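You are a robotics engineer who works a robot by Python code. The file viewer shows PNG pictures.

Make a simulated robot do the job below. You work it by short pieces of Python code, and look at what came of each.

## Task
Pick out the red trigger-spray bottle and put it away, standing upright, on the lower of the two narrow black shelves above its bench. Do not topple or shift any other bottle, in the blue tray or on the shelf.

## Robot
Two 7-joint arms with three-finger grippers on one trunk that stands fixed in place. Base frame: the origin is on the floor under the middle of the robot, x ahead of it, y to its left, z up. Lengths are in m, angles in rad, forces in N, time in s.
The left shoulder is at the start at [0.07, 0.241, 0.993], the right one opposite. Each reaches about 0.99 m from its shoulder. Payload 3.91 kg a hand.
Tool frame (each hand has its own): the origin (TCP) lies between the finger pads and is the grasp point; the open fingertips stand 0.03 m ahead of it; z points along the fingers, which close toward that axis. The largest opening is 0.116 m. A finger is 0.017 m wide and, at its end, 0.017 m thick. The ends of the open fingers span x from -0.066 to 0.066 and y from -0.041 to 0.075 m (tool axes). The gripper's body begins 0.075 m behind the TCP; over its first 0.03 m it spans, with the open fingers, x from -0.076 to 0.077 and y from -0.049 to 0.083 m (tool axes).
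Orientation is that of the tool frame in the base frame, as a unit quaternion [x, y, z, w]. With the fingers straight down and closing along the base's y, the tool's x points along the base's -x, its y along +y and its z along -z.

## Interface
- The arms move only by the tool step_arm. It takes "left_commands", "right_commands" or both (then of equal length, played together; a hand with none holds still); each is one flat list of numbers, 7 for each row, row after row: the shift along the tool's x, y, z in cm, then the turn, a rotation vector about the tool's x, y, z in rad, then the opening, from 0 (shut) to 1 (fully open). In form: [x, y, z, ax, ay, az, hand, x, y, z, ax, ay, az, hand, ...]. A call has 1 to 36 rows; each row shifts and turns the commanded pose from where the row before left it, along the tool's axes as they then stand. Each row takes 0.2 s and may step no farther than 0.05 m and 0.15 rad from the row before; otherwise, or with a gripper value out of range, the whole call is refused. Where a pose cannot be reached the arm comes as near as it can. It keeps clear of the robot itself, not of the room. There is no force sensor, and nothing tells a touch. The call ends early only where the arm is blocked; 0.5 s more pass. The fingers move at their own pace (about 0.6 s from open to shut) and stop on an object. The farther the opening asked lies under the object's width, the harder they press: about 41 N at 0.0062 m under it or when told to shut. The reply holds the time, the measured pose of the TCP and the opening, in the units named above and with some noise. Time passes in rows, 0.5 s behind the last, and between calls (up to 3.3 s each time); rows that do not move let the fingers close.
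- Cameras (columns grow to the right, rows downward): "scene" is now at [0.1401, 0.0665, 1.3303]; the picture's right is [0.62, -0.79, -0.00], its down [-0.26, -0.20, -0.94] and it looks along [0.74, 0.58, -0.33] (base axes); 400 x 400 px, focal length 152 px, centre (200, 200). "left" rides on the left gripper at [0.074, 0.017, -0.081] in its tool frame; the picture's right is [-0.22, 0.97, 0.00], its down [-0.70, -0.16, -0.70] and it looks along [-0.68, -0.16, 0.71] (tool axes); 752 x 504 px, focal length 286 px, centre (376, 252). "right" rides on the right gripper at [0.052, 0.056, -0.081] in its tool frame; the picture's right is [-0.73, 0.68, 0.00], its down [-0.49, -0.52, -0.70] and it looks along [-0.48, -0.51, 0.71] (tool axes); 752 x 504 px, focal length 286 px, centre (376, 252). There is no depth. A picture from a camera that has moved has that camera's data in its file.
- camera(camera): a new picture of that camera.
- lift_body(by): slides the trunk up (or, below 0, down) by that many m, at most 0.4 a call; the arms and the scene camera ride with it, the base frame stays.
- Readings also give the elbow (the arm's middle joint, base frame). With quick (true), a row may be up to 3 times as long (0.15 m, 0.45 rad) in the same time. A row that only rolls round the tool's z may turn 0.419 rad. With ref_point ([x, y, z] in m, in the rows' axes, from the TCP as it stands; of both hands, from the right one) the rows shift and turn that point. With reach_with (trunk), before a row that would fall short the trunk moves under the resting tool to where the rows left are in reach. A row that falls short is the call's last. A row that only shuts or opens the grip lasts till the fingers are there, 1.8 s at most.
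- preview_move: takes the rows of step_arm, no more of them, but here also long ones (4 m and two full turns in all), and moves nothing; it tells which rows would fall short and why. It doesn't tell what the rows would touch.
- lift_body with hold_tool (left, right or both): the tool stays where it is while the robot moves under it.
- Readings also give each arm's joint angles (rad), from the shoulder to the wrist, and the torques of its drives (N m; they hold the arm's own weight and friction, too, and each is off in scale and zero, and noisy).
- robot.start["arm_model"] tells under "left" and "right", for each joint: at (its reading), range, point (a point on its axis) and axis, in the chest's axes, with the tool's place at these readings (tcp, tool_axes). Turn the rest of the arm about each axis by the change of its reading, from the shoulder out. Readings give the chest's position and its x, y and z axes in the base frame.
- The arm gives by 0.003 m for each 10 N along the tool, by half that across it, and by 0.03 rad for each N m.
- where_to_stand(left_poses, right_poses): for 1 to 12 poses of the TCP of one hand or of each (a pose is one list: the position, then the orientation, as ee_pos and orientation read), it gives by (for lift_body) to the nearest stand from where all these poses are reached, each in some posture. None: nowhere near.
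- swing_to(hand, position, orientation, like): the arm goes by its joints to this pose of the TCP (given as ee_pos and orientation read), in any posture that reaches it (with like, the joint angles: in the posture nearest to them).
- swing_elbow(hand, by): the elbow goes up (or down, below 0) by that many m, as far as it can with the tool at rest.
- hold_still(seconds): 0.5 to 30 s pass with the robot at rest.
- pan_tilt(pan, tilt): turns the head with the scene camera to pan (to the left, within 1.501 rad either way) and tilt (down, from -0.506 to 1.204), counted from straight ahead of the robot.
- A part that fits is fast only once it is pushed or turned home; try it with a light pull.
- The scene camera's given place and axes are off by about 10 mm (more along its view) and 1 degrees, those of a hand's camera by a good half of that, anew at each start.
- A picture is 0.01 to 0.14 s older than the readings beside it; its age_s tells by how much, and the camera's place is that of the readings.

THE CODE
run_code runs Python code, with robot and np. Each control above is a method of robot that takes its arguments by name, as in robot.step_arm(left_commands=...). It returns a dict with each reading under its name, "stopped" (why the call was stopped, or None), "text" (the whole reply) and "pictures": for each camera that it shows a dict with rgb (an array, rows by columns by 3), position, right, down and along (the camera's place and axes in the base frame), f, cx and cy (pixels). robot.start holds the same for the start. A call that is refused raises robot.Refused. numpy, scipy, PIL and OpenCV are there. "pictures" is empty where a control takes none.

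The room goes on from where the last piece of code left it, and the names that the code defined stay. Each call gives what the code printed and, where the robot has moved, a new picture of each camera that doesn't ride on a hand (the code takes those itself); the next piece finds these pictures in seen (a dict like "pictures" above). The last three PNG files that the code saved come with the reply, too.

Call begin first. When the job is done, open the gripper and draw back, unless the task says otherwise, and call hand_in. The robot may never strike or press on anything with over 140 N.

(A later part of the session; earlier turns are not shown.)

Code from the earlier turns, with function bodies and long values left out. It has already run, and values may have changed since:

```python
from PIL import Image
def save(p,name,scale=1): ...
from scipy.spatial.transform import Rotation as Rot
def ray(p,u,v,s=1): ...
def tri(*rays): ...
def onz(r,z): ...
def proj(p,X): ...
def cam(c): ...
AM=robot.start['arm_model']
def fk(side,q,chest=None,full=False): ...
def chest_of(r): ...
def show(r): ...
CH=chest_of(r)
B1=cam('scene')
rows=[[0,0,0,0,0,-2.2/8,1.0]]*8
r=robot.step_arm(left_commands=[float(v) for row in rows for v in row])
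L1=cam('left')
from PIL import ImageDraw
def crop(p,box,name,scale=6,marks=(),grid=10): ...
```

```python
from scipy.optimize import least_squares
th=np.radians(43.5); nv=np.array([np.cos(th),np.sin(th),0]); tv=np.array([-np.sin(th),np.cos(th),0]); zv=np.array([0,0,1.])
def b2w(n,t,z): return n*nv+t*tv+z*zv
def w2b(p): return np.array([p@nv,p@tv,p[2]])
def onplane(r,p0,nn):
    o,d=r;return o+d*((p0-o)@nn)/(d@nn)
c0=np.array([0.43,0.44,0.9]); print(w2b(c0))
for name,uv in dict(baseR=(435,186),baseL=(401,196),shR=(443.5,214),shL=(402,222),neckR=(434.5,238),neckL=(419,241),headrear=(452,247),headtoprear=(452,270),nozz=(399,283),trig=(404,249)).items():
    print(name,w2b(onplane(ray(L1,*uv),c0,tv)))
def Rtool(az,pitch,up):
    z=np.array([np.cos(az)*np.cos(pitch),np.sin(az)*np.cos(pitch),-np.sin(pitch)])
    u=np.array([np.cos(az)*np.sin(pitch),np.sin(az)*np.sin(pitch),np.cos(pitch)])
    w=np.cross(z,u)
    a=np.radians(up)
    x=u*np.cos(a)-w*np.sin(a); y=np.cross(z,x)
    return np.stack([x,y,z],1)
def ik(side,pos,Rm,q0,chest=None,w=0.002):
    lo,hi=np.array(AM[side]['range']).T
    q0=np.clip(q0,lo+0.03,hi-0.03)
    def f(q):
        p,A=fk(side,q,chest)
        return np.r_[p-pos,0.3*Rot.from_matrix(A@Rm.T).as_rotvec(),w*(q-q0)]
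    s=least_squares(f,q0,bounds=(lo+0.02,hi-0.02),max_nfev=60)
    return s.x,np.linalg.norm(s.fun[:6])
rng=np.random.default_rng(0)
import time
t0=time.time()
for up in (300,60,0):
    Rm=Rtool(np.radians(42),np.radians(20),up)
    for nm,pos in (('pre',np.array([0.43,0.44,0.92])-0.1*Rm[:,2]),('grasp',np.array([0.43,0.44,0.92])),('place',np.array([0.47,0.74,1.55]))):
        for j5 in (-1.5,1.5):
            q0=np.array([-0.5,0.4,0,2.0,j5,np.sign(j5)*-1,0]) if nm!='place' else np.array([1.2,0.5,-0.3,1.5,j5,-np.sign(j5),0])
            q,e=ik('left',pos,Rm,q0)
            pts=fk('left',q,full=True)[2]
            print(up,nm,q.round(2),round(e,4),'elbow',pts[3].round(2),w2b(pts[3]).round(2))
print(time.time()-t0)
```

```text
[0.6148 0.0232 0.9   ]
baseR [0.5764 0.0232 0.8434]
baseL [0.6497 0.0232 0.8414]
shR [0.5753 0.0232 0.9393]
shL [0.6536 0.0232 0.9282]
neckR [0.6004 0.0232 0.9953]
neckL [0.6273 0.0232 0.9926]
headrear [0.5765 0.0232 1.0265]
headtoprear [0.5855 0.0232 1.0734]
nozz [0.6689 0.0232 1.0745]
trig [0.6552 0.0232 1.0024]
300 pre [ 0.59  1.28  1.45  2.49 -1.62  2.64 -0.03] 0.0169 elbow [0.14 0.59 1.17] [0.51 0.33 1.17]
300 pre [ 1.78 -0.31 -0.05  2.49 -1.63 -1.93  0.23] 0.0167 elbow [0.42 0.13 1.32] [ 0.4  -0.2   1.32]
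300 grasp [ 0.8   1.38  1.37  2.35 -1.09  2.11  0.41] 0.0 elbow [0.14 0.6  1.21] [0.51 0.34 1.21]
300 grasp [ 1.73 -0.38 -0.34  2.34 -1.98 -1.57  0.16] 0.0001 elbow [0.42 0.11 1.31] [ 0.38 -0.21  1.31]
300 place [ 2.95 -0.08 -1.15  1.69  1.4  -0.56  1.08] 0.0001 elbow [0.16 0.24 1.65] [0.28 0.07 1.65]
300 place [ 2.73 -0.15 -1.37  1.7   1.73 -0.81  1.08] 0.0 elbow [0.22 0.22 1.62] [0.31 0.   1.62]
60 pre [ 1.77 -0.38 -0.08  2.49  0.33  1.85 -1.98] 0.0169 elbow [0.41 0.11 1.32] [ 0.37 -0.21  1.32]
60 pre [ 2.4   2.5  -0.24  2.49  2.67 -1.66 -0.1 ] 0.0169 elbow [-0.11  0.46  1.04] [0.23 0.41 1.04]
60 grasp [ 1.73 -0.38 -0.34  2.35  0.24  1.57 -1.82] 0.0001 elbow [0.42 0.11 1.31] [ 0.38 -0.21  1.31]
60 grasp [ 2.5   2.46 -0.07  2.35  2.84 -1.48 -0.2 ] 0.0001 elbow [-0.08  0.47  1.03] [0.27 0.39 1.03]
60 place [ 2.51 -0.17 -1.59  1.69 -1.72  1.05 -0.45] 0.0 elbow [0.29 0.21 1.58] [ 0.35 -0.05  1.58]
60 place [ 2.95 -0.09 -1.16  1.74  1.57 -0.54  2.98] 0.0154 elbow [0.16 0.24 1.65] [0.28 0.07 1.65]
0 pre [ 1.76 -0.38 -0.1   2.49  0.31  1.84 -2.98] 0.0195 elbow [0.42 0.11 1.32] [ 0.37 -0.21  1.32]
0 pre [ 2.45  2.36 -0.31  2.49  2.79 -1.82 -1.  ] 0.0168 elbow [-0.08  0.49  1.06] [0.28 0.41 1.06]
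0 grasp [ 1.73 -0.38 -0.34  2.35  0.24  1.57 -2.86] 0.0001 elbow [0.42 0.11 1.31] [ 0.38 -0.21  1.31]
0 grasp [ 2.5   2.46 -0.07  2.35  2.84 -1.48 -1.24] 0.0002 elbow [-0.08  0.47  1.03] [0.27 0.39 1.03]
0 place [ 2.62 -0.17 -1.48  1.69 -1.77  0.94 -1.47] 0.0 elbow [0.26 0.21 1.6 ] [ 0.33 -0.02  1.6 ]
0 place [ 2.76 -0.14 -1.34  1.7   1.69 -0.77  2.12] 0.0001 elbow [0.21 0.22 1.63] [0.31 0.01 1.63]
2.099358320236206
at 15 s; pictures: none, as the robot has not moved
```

```python
CHtop=(CH[0]+np.array([0,0,0.02]),CH[1])
def sols(pos,Rm,chest,N=40,side='left'):
    lo,hi=np.array(AM[side]['range']).T
    out=[]
    for i in range(N):
        q,e=ik(side,pos,Rm,rng.uniform(lo,hi),chest,w=0.0005)
        if e<0.001: out.append(q)
    return out
def margin(q,side='left'):
    lo,hi=np.array(AM[side]['range']).T
    return np.minimum(q-lo,hi-q)
t0=time.time()
Rm=Rtool(np.radians(42),np.radians(18),300)
for nm,pos in (('pre',b2w(0.53,0.015,0.945)),('grasp',b2w(0.61,0.015,0.92)),('place',b2w(0.84,0.22,1.55))):
    ss=sols(pos,Rm,CHtop,40)
    print(nm)
    for q in sorted(ss,key=lambda q:(np.sign(q[5]),q[1])):
        pts=fk('left',q,CHtop,full=True)[2]
        print('  ',q.round(2),'m',margin(q)[[0,1,2,4,5,6]].min().round(2),'elbow',pts[3].round(2))
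print(time.time()-t0)
```

```text
pre
   [ 1.74  0.04  0.04  2.44 -1.59 -2.31  0.21] m 0.44 elbow [0.44 0.26 1.33]
   [ 1.73  0.15  0.07  2.44 -1.58 -2.43  0.21] m 0.43 elbow [0.44 0.29 1.33]
   [ 1.73  0.18  0.08  2.44 -1.57 -2.46  0.21] m 0.41 elbow [0.44 0.3  1.33]
   [ 1.68  0.5   0.2   2.44 -1.51 -2.84  0.23] m 0.02 elbow [0.4  0.41 1.31]
   [ 0.2   1.24  1.84  2.44 -2.82 -2.45 -1.21] m 0.05 elbow [0.11 0.58 1.16]
   [ 0.52  1.25  1.51  2.44 -2.65 -2.56 -1.04] m 0.21 elbow [0.14 0.58 1.17]
   [ 0.45  1.25  1.59  2.44 -2.69 -2.54 -1.08] m 0.17 elbow [0.14 0.58 1.17]
   [ 2.53  2.28 -0.41  2.44  2.84 -1.89 -1.92] m 0.02 elbow [-0.05  0.51  1.08]
   [ 2.53  2.28 -0.41  2.44  2.84 -1.89 -1.92] m 0.02 elbow [-0.05  0.51  1.08]
   [ 2.41  2.55 -0.24  2.44  2.61 -1.59 -2.21] m 0.02 elbow [-0.11  0.44  1.05]
   [ 1.73 -0.38 -0.09  2.44  0.32  1.86  2.2 ] m 0.02 elbow [0.42 0.11 1.33]
   [-0.45  1.04  2.55  2.44 -1.53  2.09  0.03] m 0.02 elbow [0.01 0.55 1.11]
   [-0.45  1.04  2.55  2.44 -1.53  2.09  0.03] m 0.02 elbow [0.01 0.55 1.11]
   [ 1.13  1.16  0.86  2.44 -1.63  2.84  0.01] m 0.02 elbow [0.22 0.57 1.21]
   [ 0.97  1.2   1.04  2.44 -1.61  2.75  0.03] m 0.12 elbow [0.19 0.58 1.2 ]
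   [ 0.01  1.21  2.05  2.44 -1.56  2.37  0.04] m 0.49 elbow [0.09 0.58 1.15]
   [ 0.01  1.22  2.05  2.44 -1.56  2.37  0.04] m 0.49 elbow [0.09 0.58 1.15]
   [ 0.18  1.24  1.86  2.44 -1.57  2.44  0.04] m 0.42 elbow [0.11 0.58 1.16]
   [ 0.19  1.24  1.86  2.44 -1.57  2.44  0.04] m 0.42 elbow [0.11 0.58 1.16]
   [ 0.71  1.24  1.32  2.44 -1.59  2.63  0.03] m 0.23 elbow [0.16 0.58 1.18]
   [ 0.61  1.25  1.42  2.44 -1.59  2.6   0.04] m 0.27 elbow [0.15 0.58 1.18]
   [ 0.38  1.25  1.66  2.44 -1.57  2.51  0.04] m 0.35 elbow [0.13 0.58 1.17]
   [ 0.54  1.25  1.49  2.44 -1.58  2.57  0.04] m 0.29 elbow [0.14 0.58 1.18]
   [ 2.41  2.55 -0.24  2.44 -1.47  1.59 -0.01] m 0.02 elbow [-0.11  0.44  1.05]
   [ 2.41  2.55 -0.24  2.44 -1.47  1.59 -0.01] m 0.02 elbow [-0.11  0.44  1.05]
grasp
   [ 1.68 -0.36 -0.3   2.28 -1.88 -1.64  0.14] m 0.04 elbow [0.42 0.12 1.31]
   [ 1.69 -0.33 -0.28  2.28 -1.88 -1.66  0.13] m 0.07 elbow [0.42 0.13 1.31]
   [ 1.7  -0.29 -0.26  2.28 -1.88 -1.7   0.12] m 0.11 elbow [0.43 0.14 1.32]
   [ 1.71 -0.24 -0.24  2.28 -1.88 -1.75  0.1 ] m 0.16 elbow [0.43 0.16 1.32]
   [ 1.77  0.12 -0.09  2.28 -1.92 -2.04 -0.04] m 0.52 elbow [0.44 0.29 1.34]
   [ 1.78  0.19 -0.06  2.28 -1.93 -2.09 -0.07] m 0.59 elbow [0.43 0.31 1.35]
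   [ 0.57  1.31  1.57  2.28 -2.84 -2.15 -1.28] m 0.02 elbow [0.14 0.59 1.2 ]
   [ 2.57  2.32 -0.24  2.28  2.84 -1.61 -2.07] m 0.02 elbow [-0.04  0.51  1.07]
   [ 2.57  2.32 -0.24  2.28  2.84 -1.61 -2.07] m 0.02 elbow [-0.04  0.51  1.07]
   [ 2.57  2.32 -0.24  2.28  2.84 -1.61 -2.07] m 0.02 elbow [-0.04  0.51  1.07]
   [ 2.57  2.32 -0.24  2.28  2.84 -1.61 -2.07] m 0.02 elbow [-0.04  0.51  1.07]
   [ 2.57  2.34 -0.22  2.28  2.83 -1.6  -2.09] m 0.03 elbow [-0.05  0.5   1.07]
   [ 2.52  2.55 -0.11  2.28  2.7  -1.41 -2.3 ] m 0.02 elbow [-0.08  0.45  1.03]
   [ 2.52  2.55 -0.11  2.28  2.7  -1.41 -2.3 ] m 0.02 elbow [-0.08  0.45  1.03]
   [ 2.52  2.55 -0.11  2.28  2.7  -1.41 -2.3 ] m 0.02 elbow [-0.08  0.45  1.03]
   [ 1.67 -0.38 -0.31  2.28  0.29  1.62  2.32] m 0.02 elbow [0.42 0.11 1.31]
   [ 1.67 -0.38 -0.31  2.28  0.29  1.62  2.32] m 0.02 elbow [0.42 0.11 1.31]
   [ 1.68 -0.37 -0.3   2.28  0.28  1.63  2.31] m 0.04 elbow [0.42 0.12 1.31]
   [ 1.76  0.05 -0.12  2.28 -0.07  1.98  1.83] m 0.45 elbow [0.44 0.26 1.34]
   [ 1.77  0.16 -0.07  2.28 -0.18  2.07  1.69] m 0.56 elbow [0.43 0.3  1.35]
   [ 1.78  0.5   0.07  2.28 -0.53  2.28  1.26] m 0.59 elbow [0.4  0.42 1.34]
   [ 1.75  0.66  0.14  2.28 -0.69  2.34  1.06] m 0.52 elbow [0.37 0.46 1.33]
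   [ 1.68  0.89  0.29  2.28 -0.9   2.37  0.8 ] m 0.49 elbow [0.31 0.52 1.3 ]
   [ 1.27  1.23  0.81  2.28 -1.12  2.27  0.49] m 0.59 elbow [0.2  0.58 1.24]
   [ 0.7   1.31  1.44  2.28 -1.19  2.17  0.39] m 0.69 elbow [0.15 0.59 1.2 ]
   [ 2.91  1.95 -0.69  2.28 -1.24  1.95  0.25] m 0.05 elbow [0.06 0.58 1.14]
   [ 2.62  2.22 -0.31  2.28 -1.26  1.7   0.15] m 0.34 elbow [-0.02  0.53  1.09]
place
   [ 2.61 -0.18 -1.48  1.79  1.99 -0.93  0.98] m 0.22 elbow [0.26 0.21 1.62]
   [ 2.95 -0.1  -1.17  1.79  1.63 -0.55  0.84] m 0.02 elbow [0.15 0.23 1.67]
   [ 1.85  0.03 -2.18  1.79  2.84 -1.8   1.64] m 0.02 elbow [0.42 0.28 1.42]
   [ 2.65 -0.18 -1.44  1.79 -1.65  0.89 -2.65] m 0.22 elbow [0.25 0.21 1.63]
   [ 2.35 -0.17 -1.73  1.79 -1.57  1.22 -2.67] m 0.23 elbow [0.33 0.21 1.57]
   [ 2.95 -0.1  -1.17  1.79 -1.79  0.55 -2.58] m 0.02 elbow [0.15 0.23 1.67]
   [ 2.95 -0.1  -1.17  1.79 -1.79  0.55 -2.58] m 0.02 elbow [0.15 0.23 1.67]
   [ 0.09  1.46 -2.22  1.79  0.2   1.87 -1.19] m 0.34 elbow [0.09 0.61 1.29]
   [-1.13  1.47 -1.1   1.79  0.35  1.75 -1.05] m 0.02 elbow [0.06 0.61 1.31]
   [-1.01  1.47 -1.22  1.79  0.34  1.76 -1.06] m 0.15 elbow [0.06 0.61 1.31]
   [ 2.47  1.66  1.62  1.79  0.3   1.8  -1.1 ] m 0.5 elbow [0.07 0.61 1.3 ]
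   [ 2.95  1.67  1.17  1.79  0.24  1.84 -1.15] m 0.02 elbow [0.08 0.61 1.29]
   [ 2.95  1.67  1.17  1.79  0.24  1.84 -1.15] m 0.02 elbow [0.08 0.61 1.29]
   [ 1.84  1.68  2.19  1.79  0.38  1.73 -1.03] m 0.38 elbow [0.05 0.61 1.32]
   [ 1.42  1.75  2.55  1.79  0.48  1.64 -0.94] m 0.02 elbow [0.03 0.61 1.34]
   [ 1.42  1.75  2.55  1.79  0.48  1.64 -0.94] m 0.02 elbow [0.03 0.61 1.34]
15.285482406616211
at 15 s; pictures: none, as the robot has not moved
```

```python
def pose_w(wn,wt,wz,az,pitch,up=300):
    Rm=Rtool(np.radians(az),np.radians(pitch),up)
    return b2w(wn,wt,wz)+0.225*Rm[:,2],Rm
def desc(q,chest):
    p,A,pts=fk('left',q,chest,full=True)
    return 'q %s elbow %s wrist %s tcp %s | world tcp %s'%(q.round(2),w2b(pts[3]).round(2),w2b(pts[5]).round(2),w2b(p).round(2),p.round(2))
q=np.array([1.6,1.2,0.9,2.3,-0.8,1.8,0.3])
WP=[(0.46,-0.10,1.27,0,0),(0.37,-0.10,1.12,0,0),(0.30,-0.04,1.035,10,-5),(0.30,0.0,1.015,42,10),(0.316,0.015,1.01,42,18),(0.396,0.015,0.99,42,18)]
QW=[]
for w in WP:
    q,e=ik('left',*pose_w(*w),q,CHtop); QW.append(q); print(round(e,4),desc(q,CHtop))
qn=np.array(r['left_joint angles'])
print()
for s in np.linspace(0,1,11): print(desc(qn+(QW[0]-qn)*s,CHtop))
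```

```text
0.0 q [ 1.88  1.24  1.14  2.41 -0.5   1.37  0.32] elbow [0.56 0.27 1.34] wrist [ 0.46 -0.1   1.27] tcp [ 0.62 -0.25  1.27] | world tcp [0.63 0.24 1.27]
0.0 q [ 1.5   1.01  1.02  2.42 -1.11  1.84  0.3 ] elbow [0.58 0.19 1.27] wrist [ 0.37 -0.1   1.12] tcp [ 0.53 -0.25  1.12] | world tcp [0.56 0.18 1.12]
0.0 q [ 1.03  1.02  1.1   2.43 -1.79  2.31 -0.02] elbow [0.55 0.22 1.18] wrist [ 0.3  -0.04  1.03] tcp [ 0.49 -0.16  1.05] | world tcp [0.47 0.22 1.05]
0.0001 q [ 0.4   1.17  1.64  2.43 -2.01  2.84 -0.36] elbow [0.49 0.31 1.14] wrist [ 0.3  -0.    1.01] tcp [ 0.52 -0.01  0.98] | world tcp [0.38 0.35 0.98]
0.0 q [ 0.46  1.23  1.58  2.42 -1.58  2.55  0.03] elbow [0.5  0.32 1.16] wrist [0.32 0.01 1.01] tcp [0.53 0.01 0.94] | world tcp [0.38 0.37 0.94]
0.0 q [ 0.53  1.3   1.63  2.28 -1.2   2.15  0.35] elbow [0.51 0.33 1.19] wrist [0.4  0.01 0.99] tcp [0.61 0.01 0.92] | world tcp [0.44 0.43 0.92]

q [ 2.75 -0.25 -0.24  1.57  0.76 -1.48  2.38] elbow [ 0.28 -0.05  1.62] wrist [ 0.61 -0.24  1.53] tcp [ 0.61 -0.24  1.3 ] | world tcp [0.61 0.24 1.3 ]
q [ 2.66 -0.1  -0.1   1.66  0.64 -1.19  2.17] elbow [ 0.34 -0.04  1.62] wrist [ 0.62 -0.24  1.44] tcp [ 0.6  -0.27  1.21] | world tcp [0.62 0.22 1.21]
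q [ 2.57  0.05  0.03  1.74  0.51 -0.91  1.97] elbow [ 0.39 -0.02  1.6 ] wrist [ 0.61 -0.24  1.36] tcp [ 0.58 -0.29  1.14] | world tcp [0.62 0.19 1.14]
q [ 2.49  0.2   0.17  1.82  0.39 -0.62  1.76] elbow [0.44 0.   1.57] wrist [ 0.58 -0.24  1.3 ] tcp [ 0.55 -0.32  1.09] | world tcp [0.62 0.15 1.09]
q [ 2.4   0.35  0.31  1.91  0.26 -0.34  1.55] elbow [0.49 0.03 1.54] wrist [ 0.56 -0.23  1.26] tcp [ 0.52 -0.35  1.07] | world tcp [0.62 0.11 1.07]
q [ 2.31  0.5   0.45  1.99  0.13 -0.06  1.35] elbow [0.52 0.06 1.51] wrist [ 0.53 -0.22  1.24] tcp [ 0.5  -0.37  1.07] | world tcp [0.62 0.08 1.07]
q [2.23 0.65 0.59 2.08 0.01 0.23 1.14] elbow [0.55 0.1  1.47] wrist [ 0.5  -0.21  1.23] tcp [ 0.5  -0.39  1.09] | world tcp [0.63 0.06 1.09]
q [ 2.14  0.79  0.73  2.16 -0.12  0.51  0.94] elbow [0.57 0.14 1.43] wrist [ 0.48 -0.19  1.23] tcp [ 0.51 -0.39  1.13] | world tcp [0.64 0.07 1.13]
q [ 2.05  0.94  0.86  2.24 -0.24  0.8   0.73] elbow [0.57 0.18 1.39] wrist [ 0.47 -0.16  1.24] tcp [ 0.54 -0.37  1.18] | world tcp [0.65 0.1  1.18]
q [ 1.97  1.09  1.    2.33 -0.37  1.08  0.52] elbow [0.57 0.23 1.36] wrist [ 0.46 -0.13  1.25] tcp [ 0.58 -0.32  1.23] | world tcp [0.65 0.17 1.23]
q [ 1.88  1.24  1.14  2.41 -0.5   1.37  0.32] elbow [0.56 0.27 1.34] wrist [ 0.46 -0.1   1.27] tcp [ 0.62 -0.25  1.27] | world tcp [0.63 0.24 1.27]
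at 15 s; pictures: none, as the robot has not moved
```

```python
V=[qn,
   np.array([2.80,0.25,0.25,1.95,0.45,-1.05,1.9]),
   np.array([2.75,0.70,0.65,2.15,0.15,-0.45,1.4]),
   np.array([2.55,1.05,0.95,2.28,-0.1,0.35,0.95]),
   np.array([2.20,1.20,1.10,2.36,-0.35,1.0,0.55]),
   QW[0]]
for a,b in zip(V[:-1],V[1:]):
    for s in (0,0.5): print(desc(a+(b-a)*s,CHtop))
print(desc(V[-1],CHtop))
```

```text
q [ 2.75 -0.25 -0.24  1.57  0.76 -1.48  2.38] elbow [ 0.28 -0.05  1.62] wrist [ 0.61 -0.24  1.53] tcp [ 0.61 -0.24  1.3 ] | world tcp [0.61 0.24 1.3 ]
q [ 2.77  0.    0.    1.76  0.61 -1.26  2.14] elbow [0.34 0.01 1.64] wrist [ 0.59 -0.23  1.46] tcp [ 0.54 -0.26  1.24] | world tcp [0.57 0.19 1.24]
q [ 2.8   0.25  0.25  1.95  0.45 -1.05  1.9 ] elbow [0.38 0.08 1.63] wrist [ 0.53 -0.22  1.43] tcp [ 0.45 -0.28  1.23] | world tcp [0.52 0.11 1.23]
q [ 2.78  0.48  0.45  2.05  0.3  -0.75  1.65] elbow [0.43 0.14 1.61] wrist [ 0.49 -0.21  1.43] tcp [ 0.41 -0.32  1.26] | world tcp [0.52 0.05 1.26]
q [ 2.75  0.7   0.65  2.15  0.15 -0.45  1.4 ] elbow [0.47 0.19 1.57] wrist [ 0.46 -0.18  1.45] tcp [ 0.38 -0.35  1.33] | world tcp [0.52 0.   1.33]
q [ 2.65  0.88  0.8   2.22  0.02 -0.05  1.17] elbow [0.5  0.22 1.52] wrist [ 0.45 -0.16  1.45] tcp [ 0.4  -0.37  1.4 ] | world tcp [0.55 0.01 1.4 ]
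q [ 2.55  1.05  0.95  2.28 -0.1   0.35  0.95] elbow [0.52 0.26 1.46] wrist [ 0.45 -0.13  1.45] tcp [ 0.46 -0.35  1.47] | world tcp [0.57 0.06 1.47]
q [ 2.38  1.12  1.02  2.32 -0.22  0.68  0.75] elbow [0.54 0.26 1.42] wrist [ 0.46 -0.12  1.41] tcp [ 0.52 -0.33  1.45] | world tcp [0.61 0.11 1.45]
q [ 2.2   1.2   1.1   2.36 -0.35  1.    0.55] elbow [0.55 0.27 1.39] wrist [ 0.47 -0.11  1.37] tcp [ 0.58 -0.3   1.41] | world tcp [0.63 0.18 1.41]
q [ 2.04  1.22  1.12  2.38 -0.42  1.18  0.43] elbow [0.55 0.27 1.36] wrist [ 0.47 -0.11  1.32] tcp [ 0.61 -0.28  1.34] | world tcp [0.63 0.21 1.34]
q [ 1.88  1.24  1.14  2.41 -0.5   1.37  0.32] elbow [0.56 0.27 1.34] wrist [ 0.46 -0.1   1.27] tcp [ 0.62 -0.25  1.27] | world tcp [0.63 0.24 1.27]
at 15 s; pictures: none, as the robot has not moved
```

```python
def state(r):
    global CH,RS
    RS=r; CH=chest_of(r)
    p=np.array(r['left_ee_pos']);A=Rot.from_quat(r['left_orientation']).as_matrix()
    z=A[:,2]
    print('t',r['time_s'],'stop',r['stopped'],'tcp',w2b(p).round(4),'az %.1f pitch %.1f'%(np.degrees(np.arctan2(z[1],z[0])),-np.degrees(np.arcsin(z[2]))),'w',r['left_width'],'q',r['left_joint angles'],'elbow',w2b(np.array(r['left_elbow'])).round(2),'chest z',r['chest position'][2])
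def hop(q):
    p,A=fk('left',q)
    r=robot.swing_to(hand='left',position=[float(x) for x in p],orientation=[float(x) for x in Rot.from_matrix(A).as_quat()],like=[float(x) for x in q])
    state(r); return r
r=robot.lift_body(by=0.015); state(r)
for q in V[1:]:
    r=hop(q)
    if r['stopped'] or np.abs(np.array(r['left_joint angles'])-q).max()>0.5: print('differs'); break
```

```text
t 15.6 stop None tcp [ 0.6094 -0.2474  1.2961] az 153.1 pitch 89.8 w 0.1158 q [2.749, -0.243, -0.236, 1.573, 0.754, -1.478, 2.388] elbow [ 0.28 -0.05  1.62] chest z 1.2969
t 18.0 stop None tcp [ 0.4546 -0.2799  1.2201] az -97.6 pitch 64.5 w 0.1158 q [2.815, 0.237, 0.243, 1.96, 0.471, -1.052, 1.888] elbow [0.38 0.08 1.63] chest z 1.2968
t 20.2 stop None tcp [ 0.377  -0.3518  1.3271] az -72.5 pitch 33.0 w 0.1158 q [2.773, 0.684, 0.639, 2.157, 0.187, -0.45, 1.375] elbow [0.46 0.2  1.57] chest z 1.2982
t 23.1 stop None tcp [ 0.4573 -0.3478  1.466 ] az -45.9 pitch -4.4 w 0.1158 q [2.599, 1.049, 0.915, 2.292, -0.101, 0.347, 0.976] elbow [0.52 0.26 1.46] chest z 1.2982
t 25.1 stop None tcp [ 0.5787 -0.2969  1.4081] az -16.2 pitch -11.3 w 0.1158 q [2.231, 1.21, 1.079, 2.377, -0.347, 1.004, 0.552] elbow [0.54 0.28 1.38] chest z 1.2987
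t 27.1 stop None tcp [ 0.6237 -0.2518  1.265 ] az -0.3 pitch 0.2 w 0.1158 q [1.894, 1.26, 1.134, 2.426, -0.489, 1.358, 0.314] elbow [0.55 0.28 1.33] chest z 1.2982
at 27 s; pictures: scene
```

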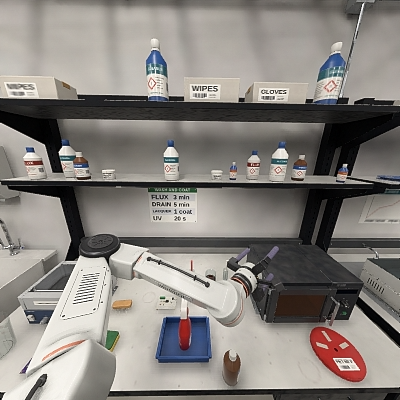

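```python
robot.pan_tilt(pan=0.85,tilt=0.2)
C1=cam('scene'); save(C1,'c1.png',2.5)
L2=cam('left'); save(L2,'l2.png',1.5)
crop(C1,(90,90,290,230),'c2.png',6)
print({k:v for k,v in C1.items() if k!='rgb'});print({k:v for k,v in L2.items() if k!='rgb'})
```

```text
{'position': array([0.1271, 0.0828, 1.6505]), 'right': array([ 0.7522, -0.6589, -0.0021]), 'down': array([-0.136 , -0.1522, -0.9789]), 'along': array([ 0.6448,  0.7366, -0.2041]), 'f': 151.6, 'cx': 200.0, 'cy': 200.0, 'age_s': 0.029}
{'position': array([0.5439, 0.1749, 1.2877]), 'right': array([-0.0042, -0.2959, -0.9552]), 'down': array([-0.6976,  0.6852, -0.2093]), 'along': array([ 0.7165,  0.6655, -0.2094]), 'f': 286.3, 'cx': 376.0, 'cy': 252.0, 'age_s': 0.029}
at 28 s; pictures: scene, c1.png, l2.png, c2.png
```

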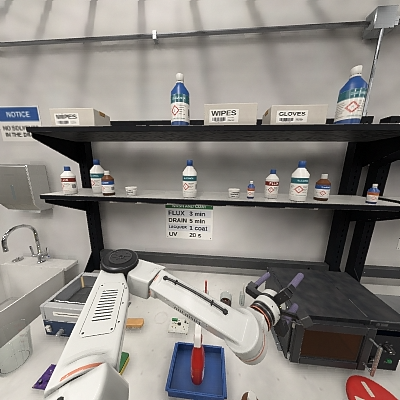

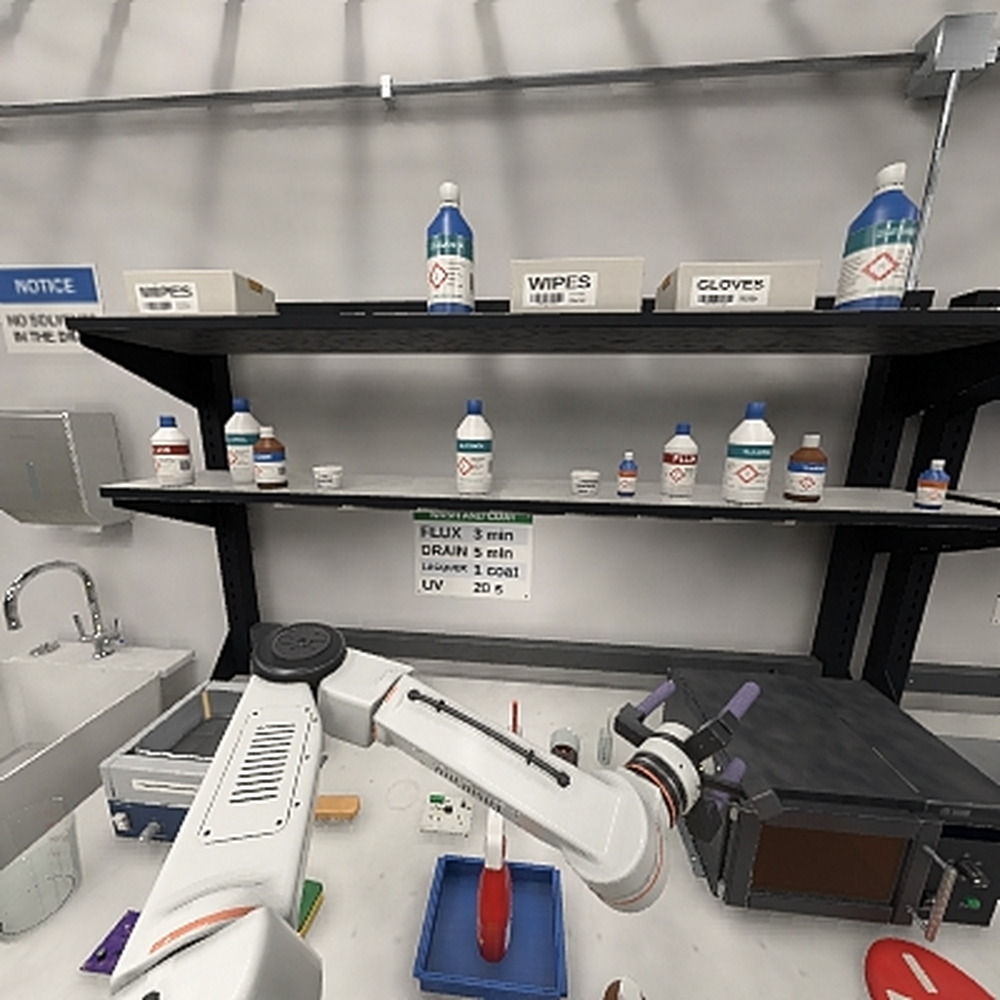

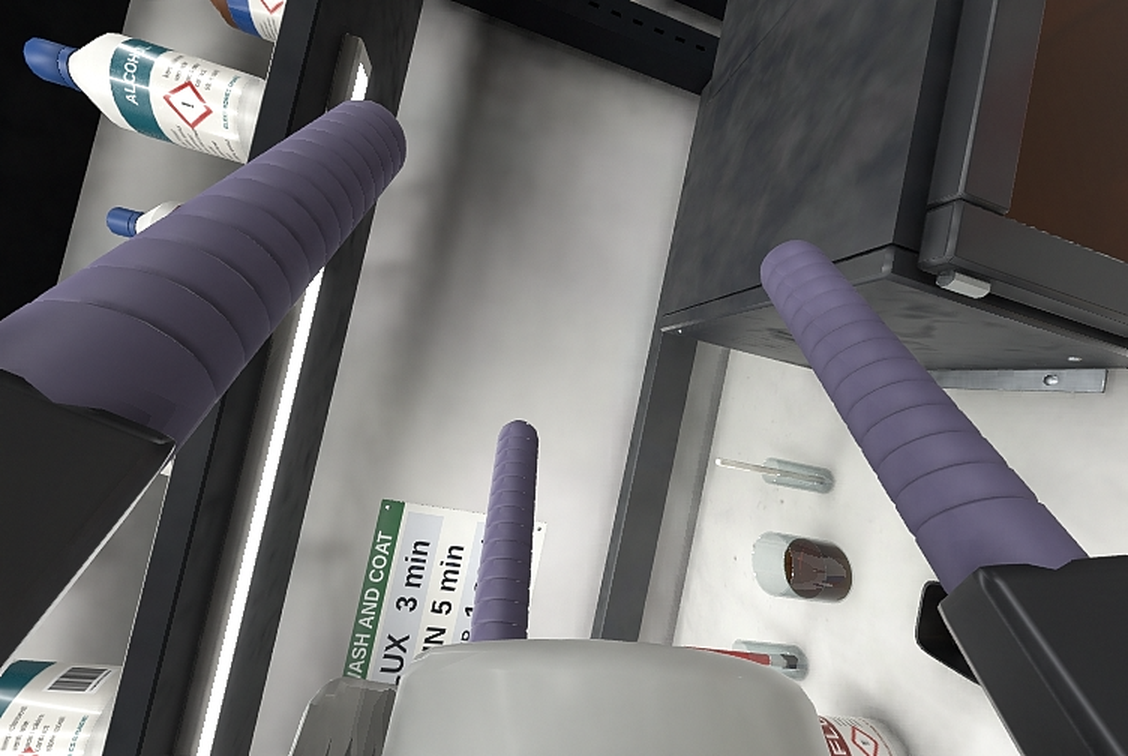

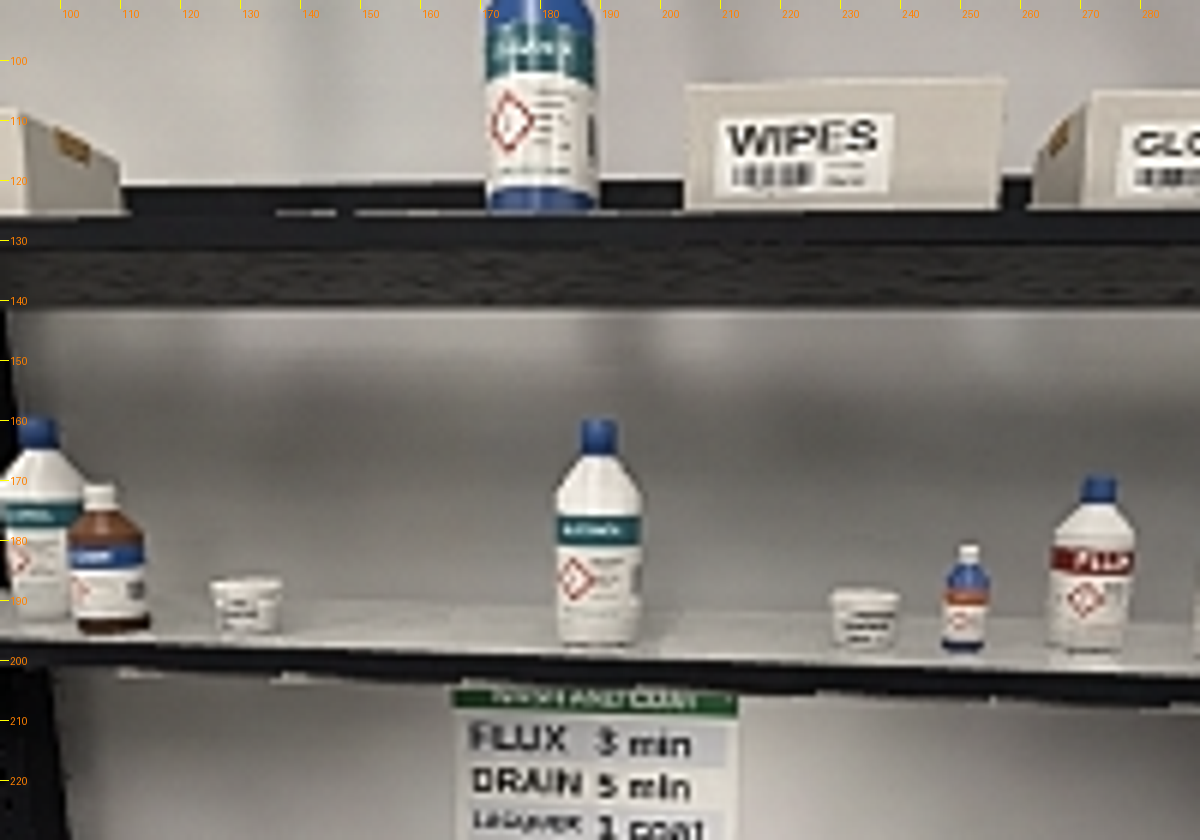

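```python
from scipy.spatial.transform import Slerp
def cur():
    return np.array(RS['left_ee_pos']),Rot.from_quat(RS['left_orientation']).as_matrix()
def mkrows(targets,hand,start=None,ds=0.025,da=0.1):
    p,A=start if start is not None else cur()
    rows=[]
    for (p1,A1) in targets:
        rv=Rot.from_matrix(A.T@A1).as_rotvec()
        n=max(1,int(np.ceil(max(np.linalg.norm(p1-p)/ds,np.linalg.norm(rv)/da))))
        p0,A0=p.copy(),A.copy()
        for i in range(1,n+1):
            pi=p0+(p1-p0)*i/n; Ai=A0@Rot.from_rotvec(rv*i/n).as_matrix()
            rows.append(list(100*A.T@(pi-p))+list(Rot.from_matrix(A.T@Ai).as_rotvec())+[hand])
            p,A=pi,Ai
    return rows
flat=lambda rows:[float(v) for row in rows for v in row]
def prev(targets,hand=1.0,**k):
    rows=mkrows(targets,hand,**k)
    r=robot.preview_move(left_commands=flat(rows)); print(len(rows),r['text']); return r
def go(targets,hand,**k):
    rows=mkrows(targets,hand,**k)
    for i in range(0,len(rows),36):
        r=robot.step_arm(left_commands=flat(rows[i:i+36])); state(r)
        if r['stopped']: print(r['text']); break
    p,A=cur(); print('   err mm',(1000*w2b(p-targets[-1][0])).round(1),'deg',np.degrees(Rot.from_matrix(A@targets[-1][1].T).as_rotvec()).round(2))
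    return r
SV=[(0.50,-0.05,1.42,5,0),(0.44,0.08,1.56,10,0),(0.40,0.22,1.64,15,8),(0.40,0.32,1.72,5,8)]
q=np.array(RS['left_joint angles'])
for w in SV:
    q,e=ik('left',*pose_w(*w),q); print(round(e,4),desc(q,CH))
r=prev([pose_w(*w) for w in SV])
print(r.keys())
```

```text
0.0 q [ 2.15  1.4   1.33  2.35  0.06  1.24 -0.02] elbow [0.53 0.33 1.34] wrist [ 0.5  -0.05  1.42] tcp [ 0.68 -0.19  1.42] | world tcp [0.62 0.33 1.42]
0.0 q [ 2.44  1.59  1.63  2.37  0.53  1.51 -0.55] elbow [0.48 0.39 1.32] wrist [0.44 0.08 1.56] tcp [ 0.63 -0.04  1.56] | world tcp [0.49 0.4  1.56]
0.0 q [ 2.6   1.66  1.9   2.22  0.67  2.   -1.11] elbow [0.47 0.4  1.3 ] wrist [0.4  0.22 1.64] tcp [0.6  0.11 1.61] | world tcp [0.35 0.49 1.61]
0.0 q [ 2.73  1.53  2.    1.89  0.77  2.17 -1.45] elbow [0.48 0.39 1.34] wrist [0.4  0.32 1.72] tcp [0.57 0.18 1.69] | world tcp [0.29 0.53 1.69]
28 every row is in reach
dict_keys(['stopped', 'text', 'every row is in reach', 'pictures'])
at 28 s; pictures: scene
```

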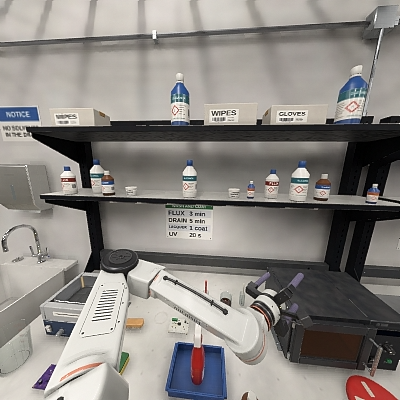

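```python
SV=[(0.43,-0.10,1.42,0,0),(0.41,0.05,1.57,10,0),(0.40,0.22,1.64,12,8),(0.40,0.34,1.72,0,8)]
prev([pose_w(*w) for w in SV])
LS=[]
def lshot():
    robot.hold_still(seconds=0.5)
    rr=robot.camera(camera='left'); p=rr['pictures']['left']
    p['tcp']=np.array(rr.get('left_ee_pos',RS['left_ee_pos'])); p['quat']=np.array(rr.get('left_orientation',RS['left_orientation']))
    LS.append(p); return p
lshot()
for i,w in enumerate(SV):
    r=go([pose_w(*w)],1.0)
    if r['stopped']: break
    p=lshot(); save(p,'s%d.png'%i,1.5)
```

```text
30 every row is in reach
t 31.2 stop None tcp [ 0.5913 -0.2548  1.4218] az 0.3 pitch -0.1 w 0.1158 q [2.215, 1.19, 1.306, 2.423, 0.003, 1.438, 0.058] elbow [0.55 0.27 1.39] chest z 1.2982
   err mm [-1.9  0.1  1.8] deg [ 0.2  -0.05  0.25]
t 34.1 stop None tcp [ 0.5983 -0.0725  1.5708] az 9.8 pitch 0.2 w 0.1158 q [2.599, 1.478, 1.511, 2.389, 0.496, 1.623, -0.503] elbow [0.5  0.37 1.36] chest z 1.2989
   err mm [0.6 1.6 0.8] deg [ 0.03  0.18 -0.25]
t 37.3 stop None tcp [0.5884 0.1025 1.6042] az 12.2 pitch 7.7 w 0.1158 q [2.693, 1.669, 1.815, 2.232, 0.728, 1.972, -1.091] elbow [0.46 0.4  1.3 ] chest z 1.2987
   err mm [-1.5 -1.1 -4.5] deg [-0.09 -0.31  0.25]
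t 39.4 stop None tcp [0.5634 0.1846 1.6903] az -0.4 pitch 8.1 w 0.1158 q [2.819, 1.538, 1.937, 1.857, 0.864, 2.169, -1.484] elbow [0.47 0.39 1.34] chest z 1.2987
   err mm [ 1.8 -2.   1.6] deg [-0.13  0.09 -0.38]
at 40 s; pictures: scene, s1.png, s2.png, s3.png
```

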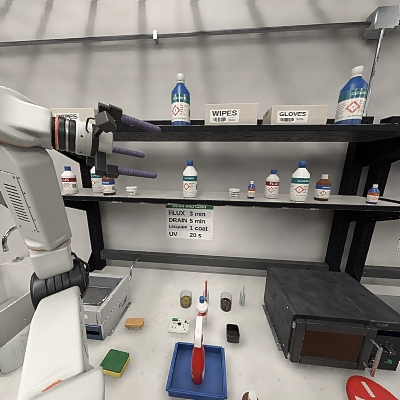

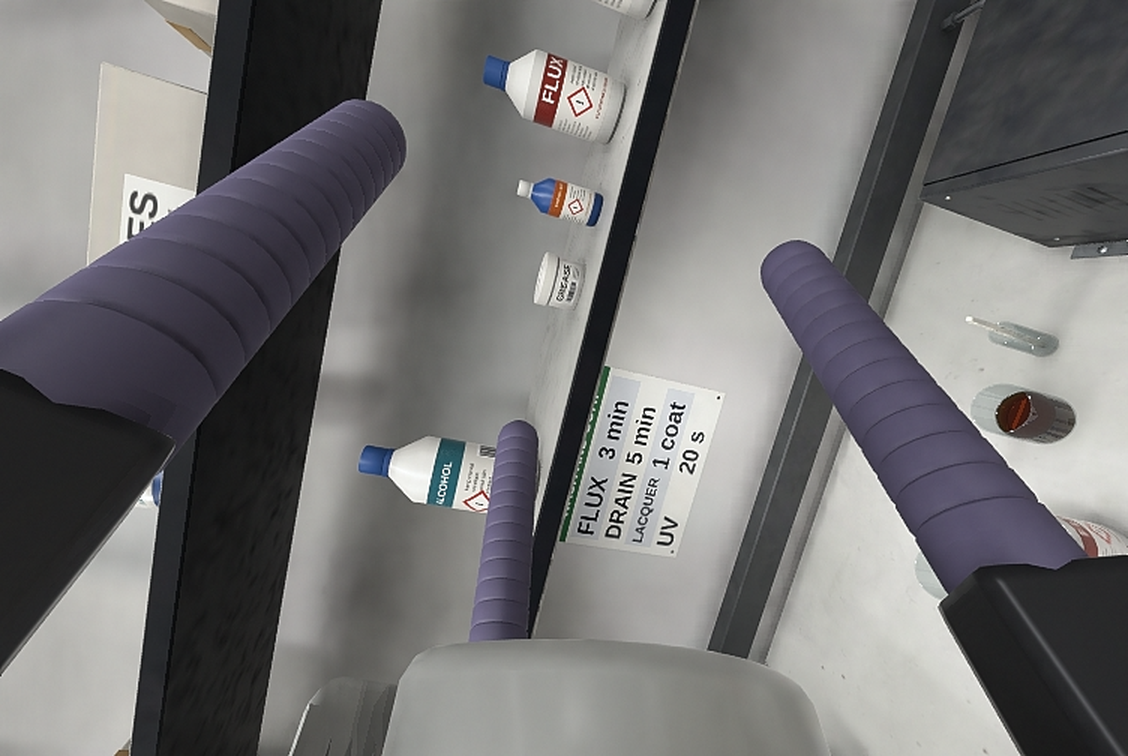

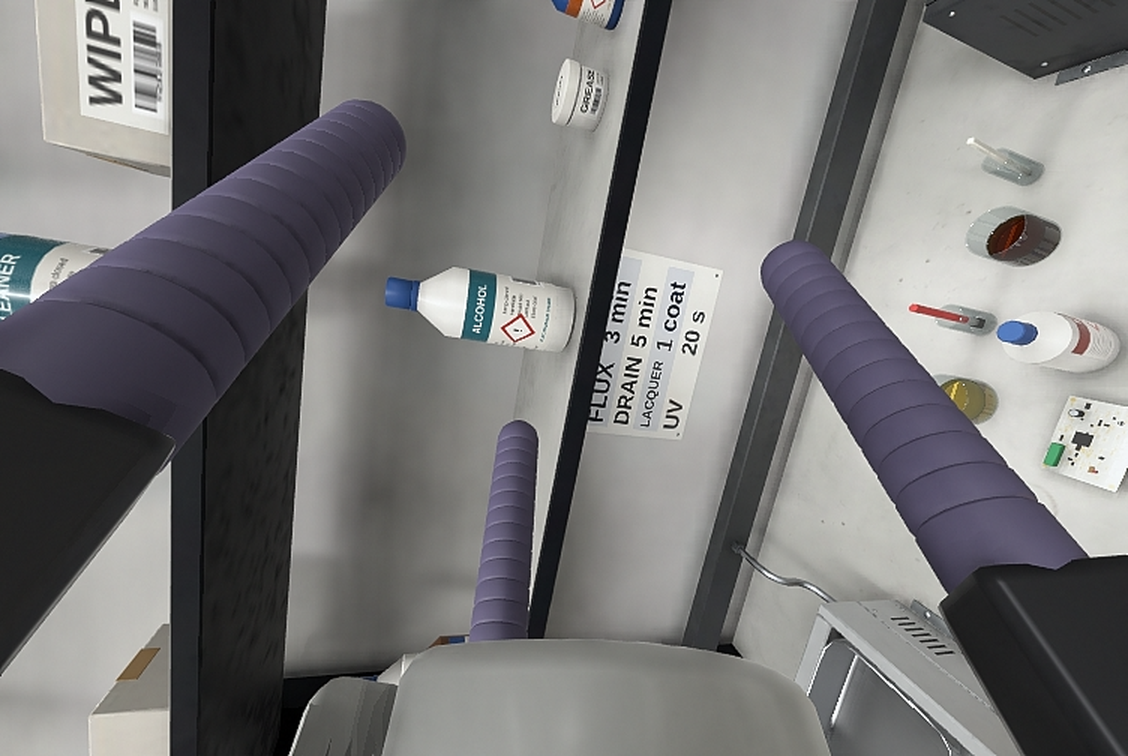

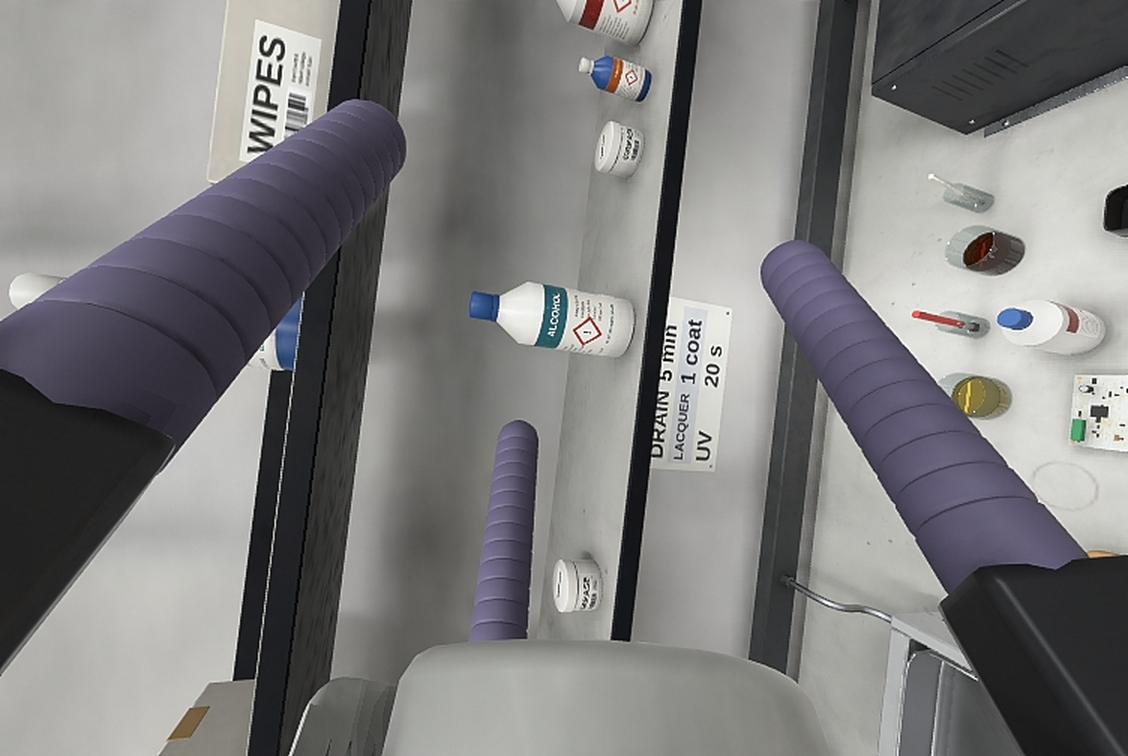

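```python
SV2=[(0.40,0.34,1.68,10,12,340),(0.40,0.34,1.62,25,10,270),(0.42,0.36,1.52,5,-5,300),(0.42,0.22,1.60,0,25,300)]
prev([pose_w(*w) for w in SV2])
for i,w in enumerate(SV2):
    r=go([pose_w(*w)],1.0)
    if r['stopped']: break
    p=lshot(); save(p,'s%d.png'%i,1.5)
```

```text
33 every row is in reach
t 41.9 stop None tcp [0.5815 0.2197 1.6326] az 10.5 pitch 12.1 w 0.1158 q [2.693, 1.66, 2.042, 1.979, 0.656, 2.32, -0.867] elbow [0.46 0.41 1.3 ] chest z 1.2981
   err mm [-2.   1.1 -0.6] deg [-0.07  0.14  0.52]
t 45.2 stop None tcp [0.6103 0.2712 1.5821] az 24.7 pitch 9.8 w 0.1158 q [2.52, 1.868, 2.135, 2.119, 0.583, 2.166, -2.009] elbow [0.42 0.43 1.24] chest z 1.2976
   err mm [0.1 1.5 1.2] deg [ 0.36  0.   -0.4 ]
t 48.3 stop None tcp [0.5959 0.2181 1.5396] az 5.3 pitch -5.0 w 0.1158 q [2.649, 2.173, 1.915, 2.272, 1.19, 1.506, -1.328] elbow [0.37 0.43 1.14] chest z 1.2979
   err mm [ 0.5 -2.3 -0. ] deg [-0.31 -0.02  0.25]
t 50.5 stop None tcp [0.5666 0.0792 1.5036] az 0.4 pitch 24.9 w 0.1158 q [2.382, 1.796, 2.023, 2.292, 1.052, 1.988, -1.187] elbow [0.43 0.42 1.27] chest z 1.2965
   err mm [-1.3 -0.4 -1.3] deg [ 0.1  -0.11  0.31]
at 51 s; pictures: scene, s1.png, s2.png, s3.png
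```

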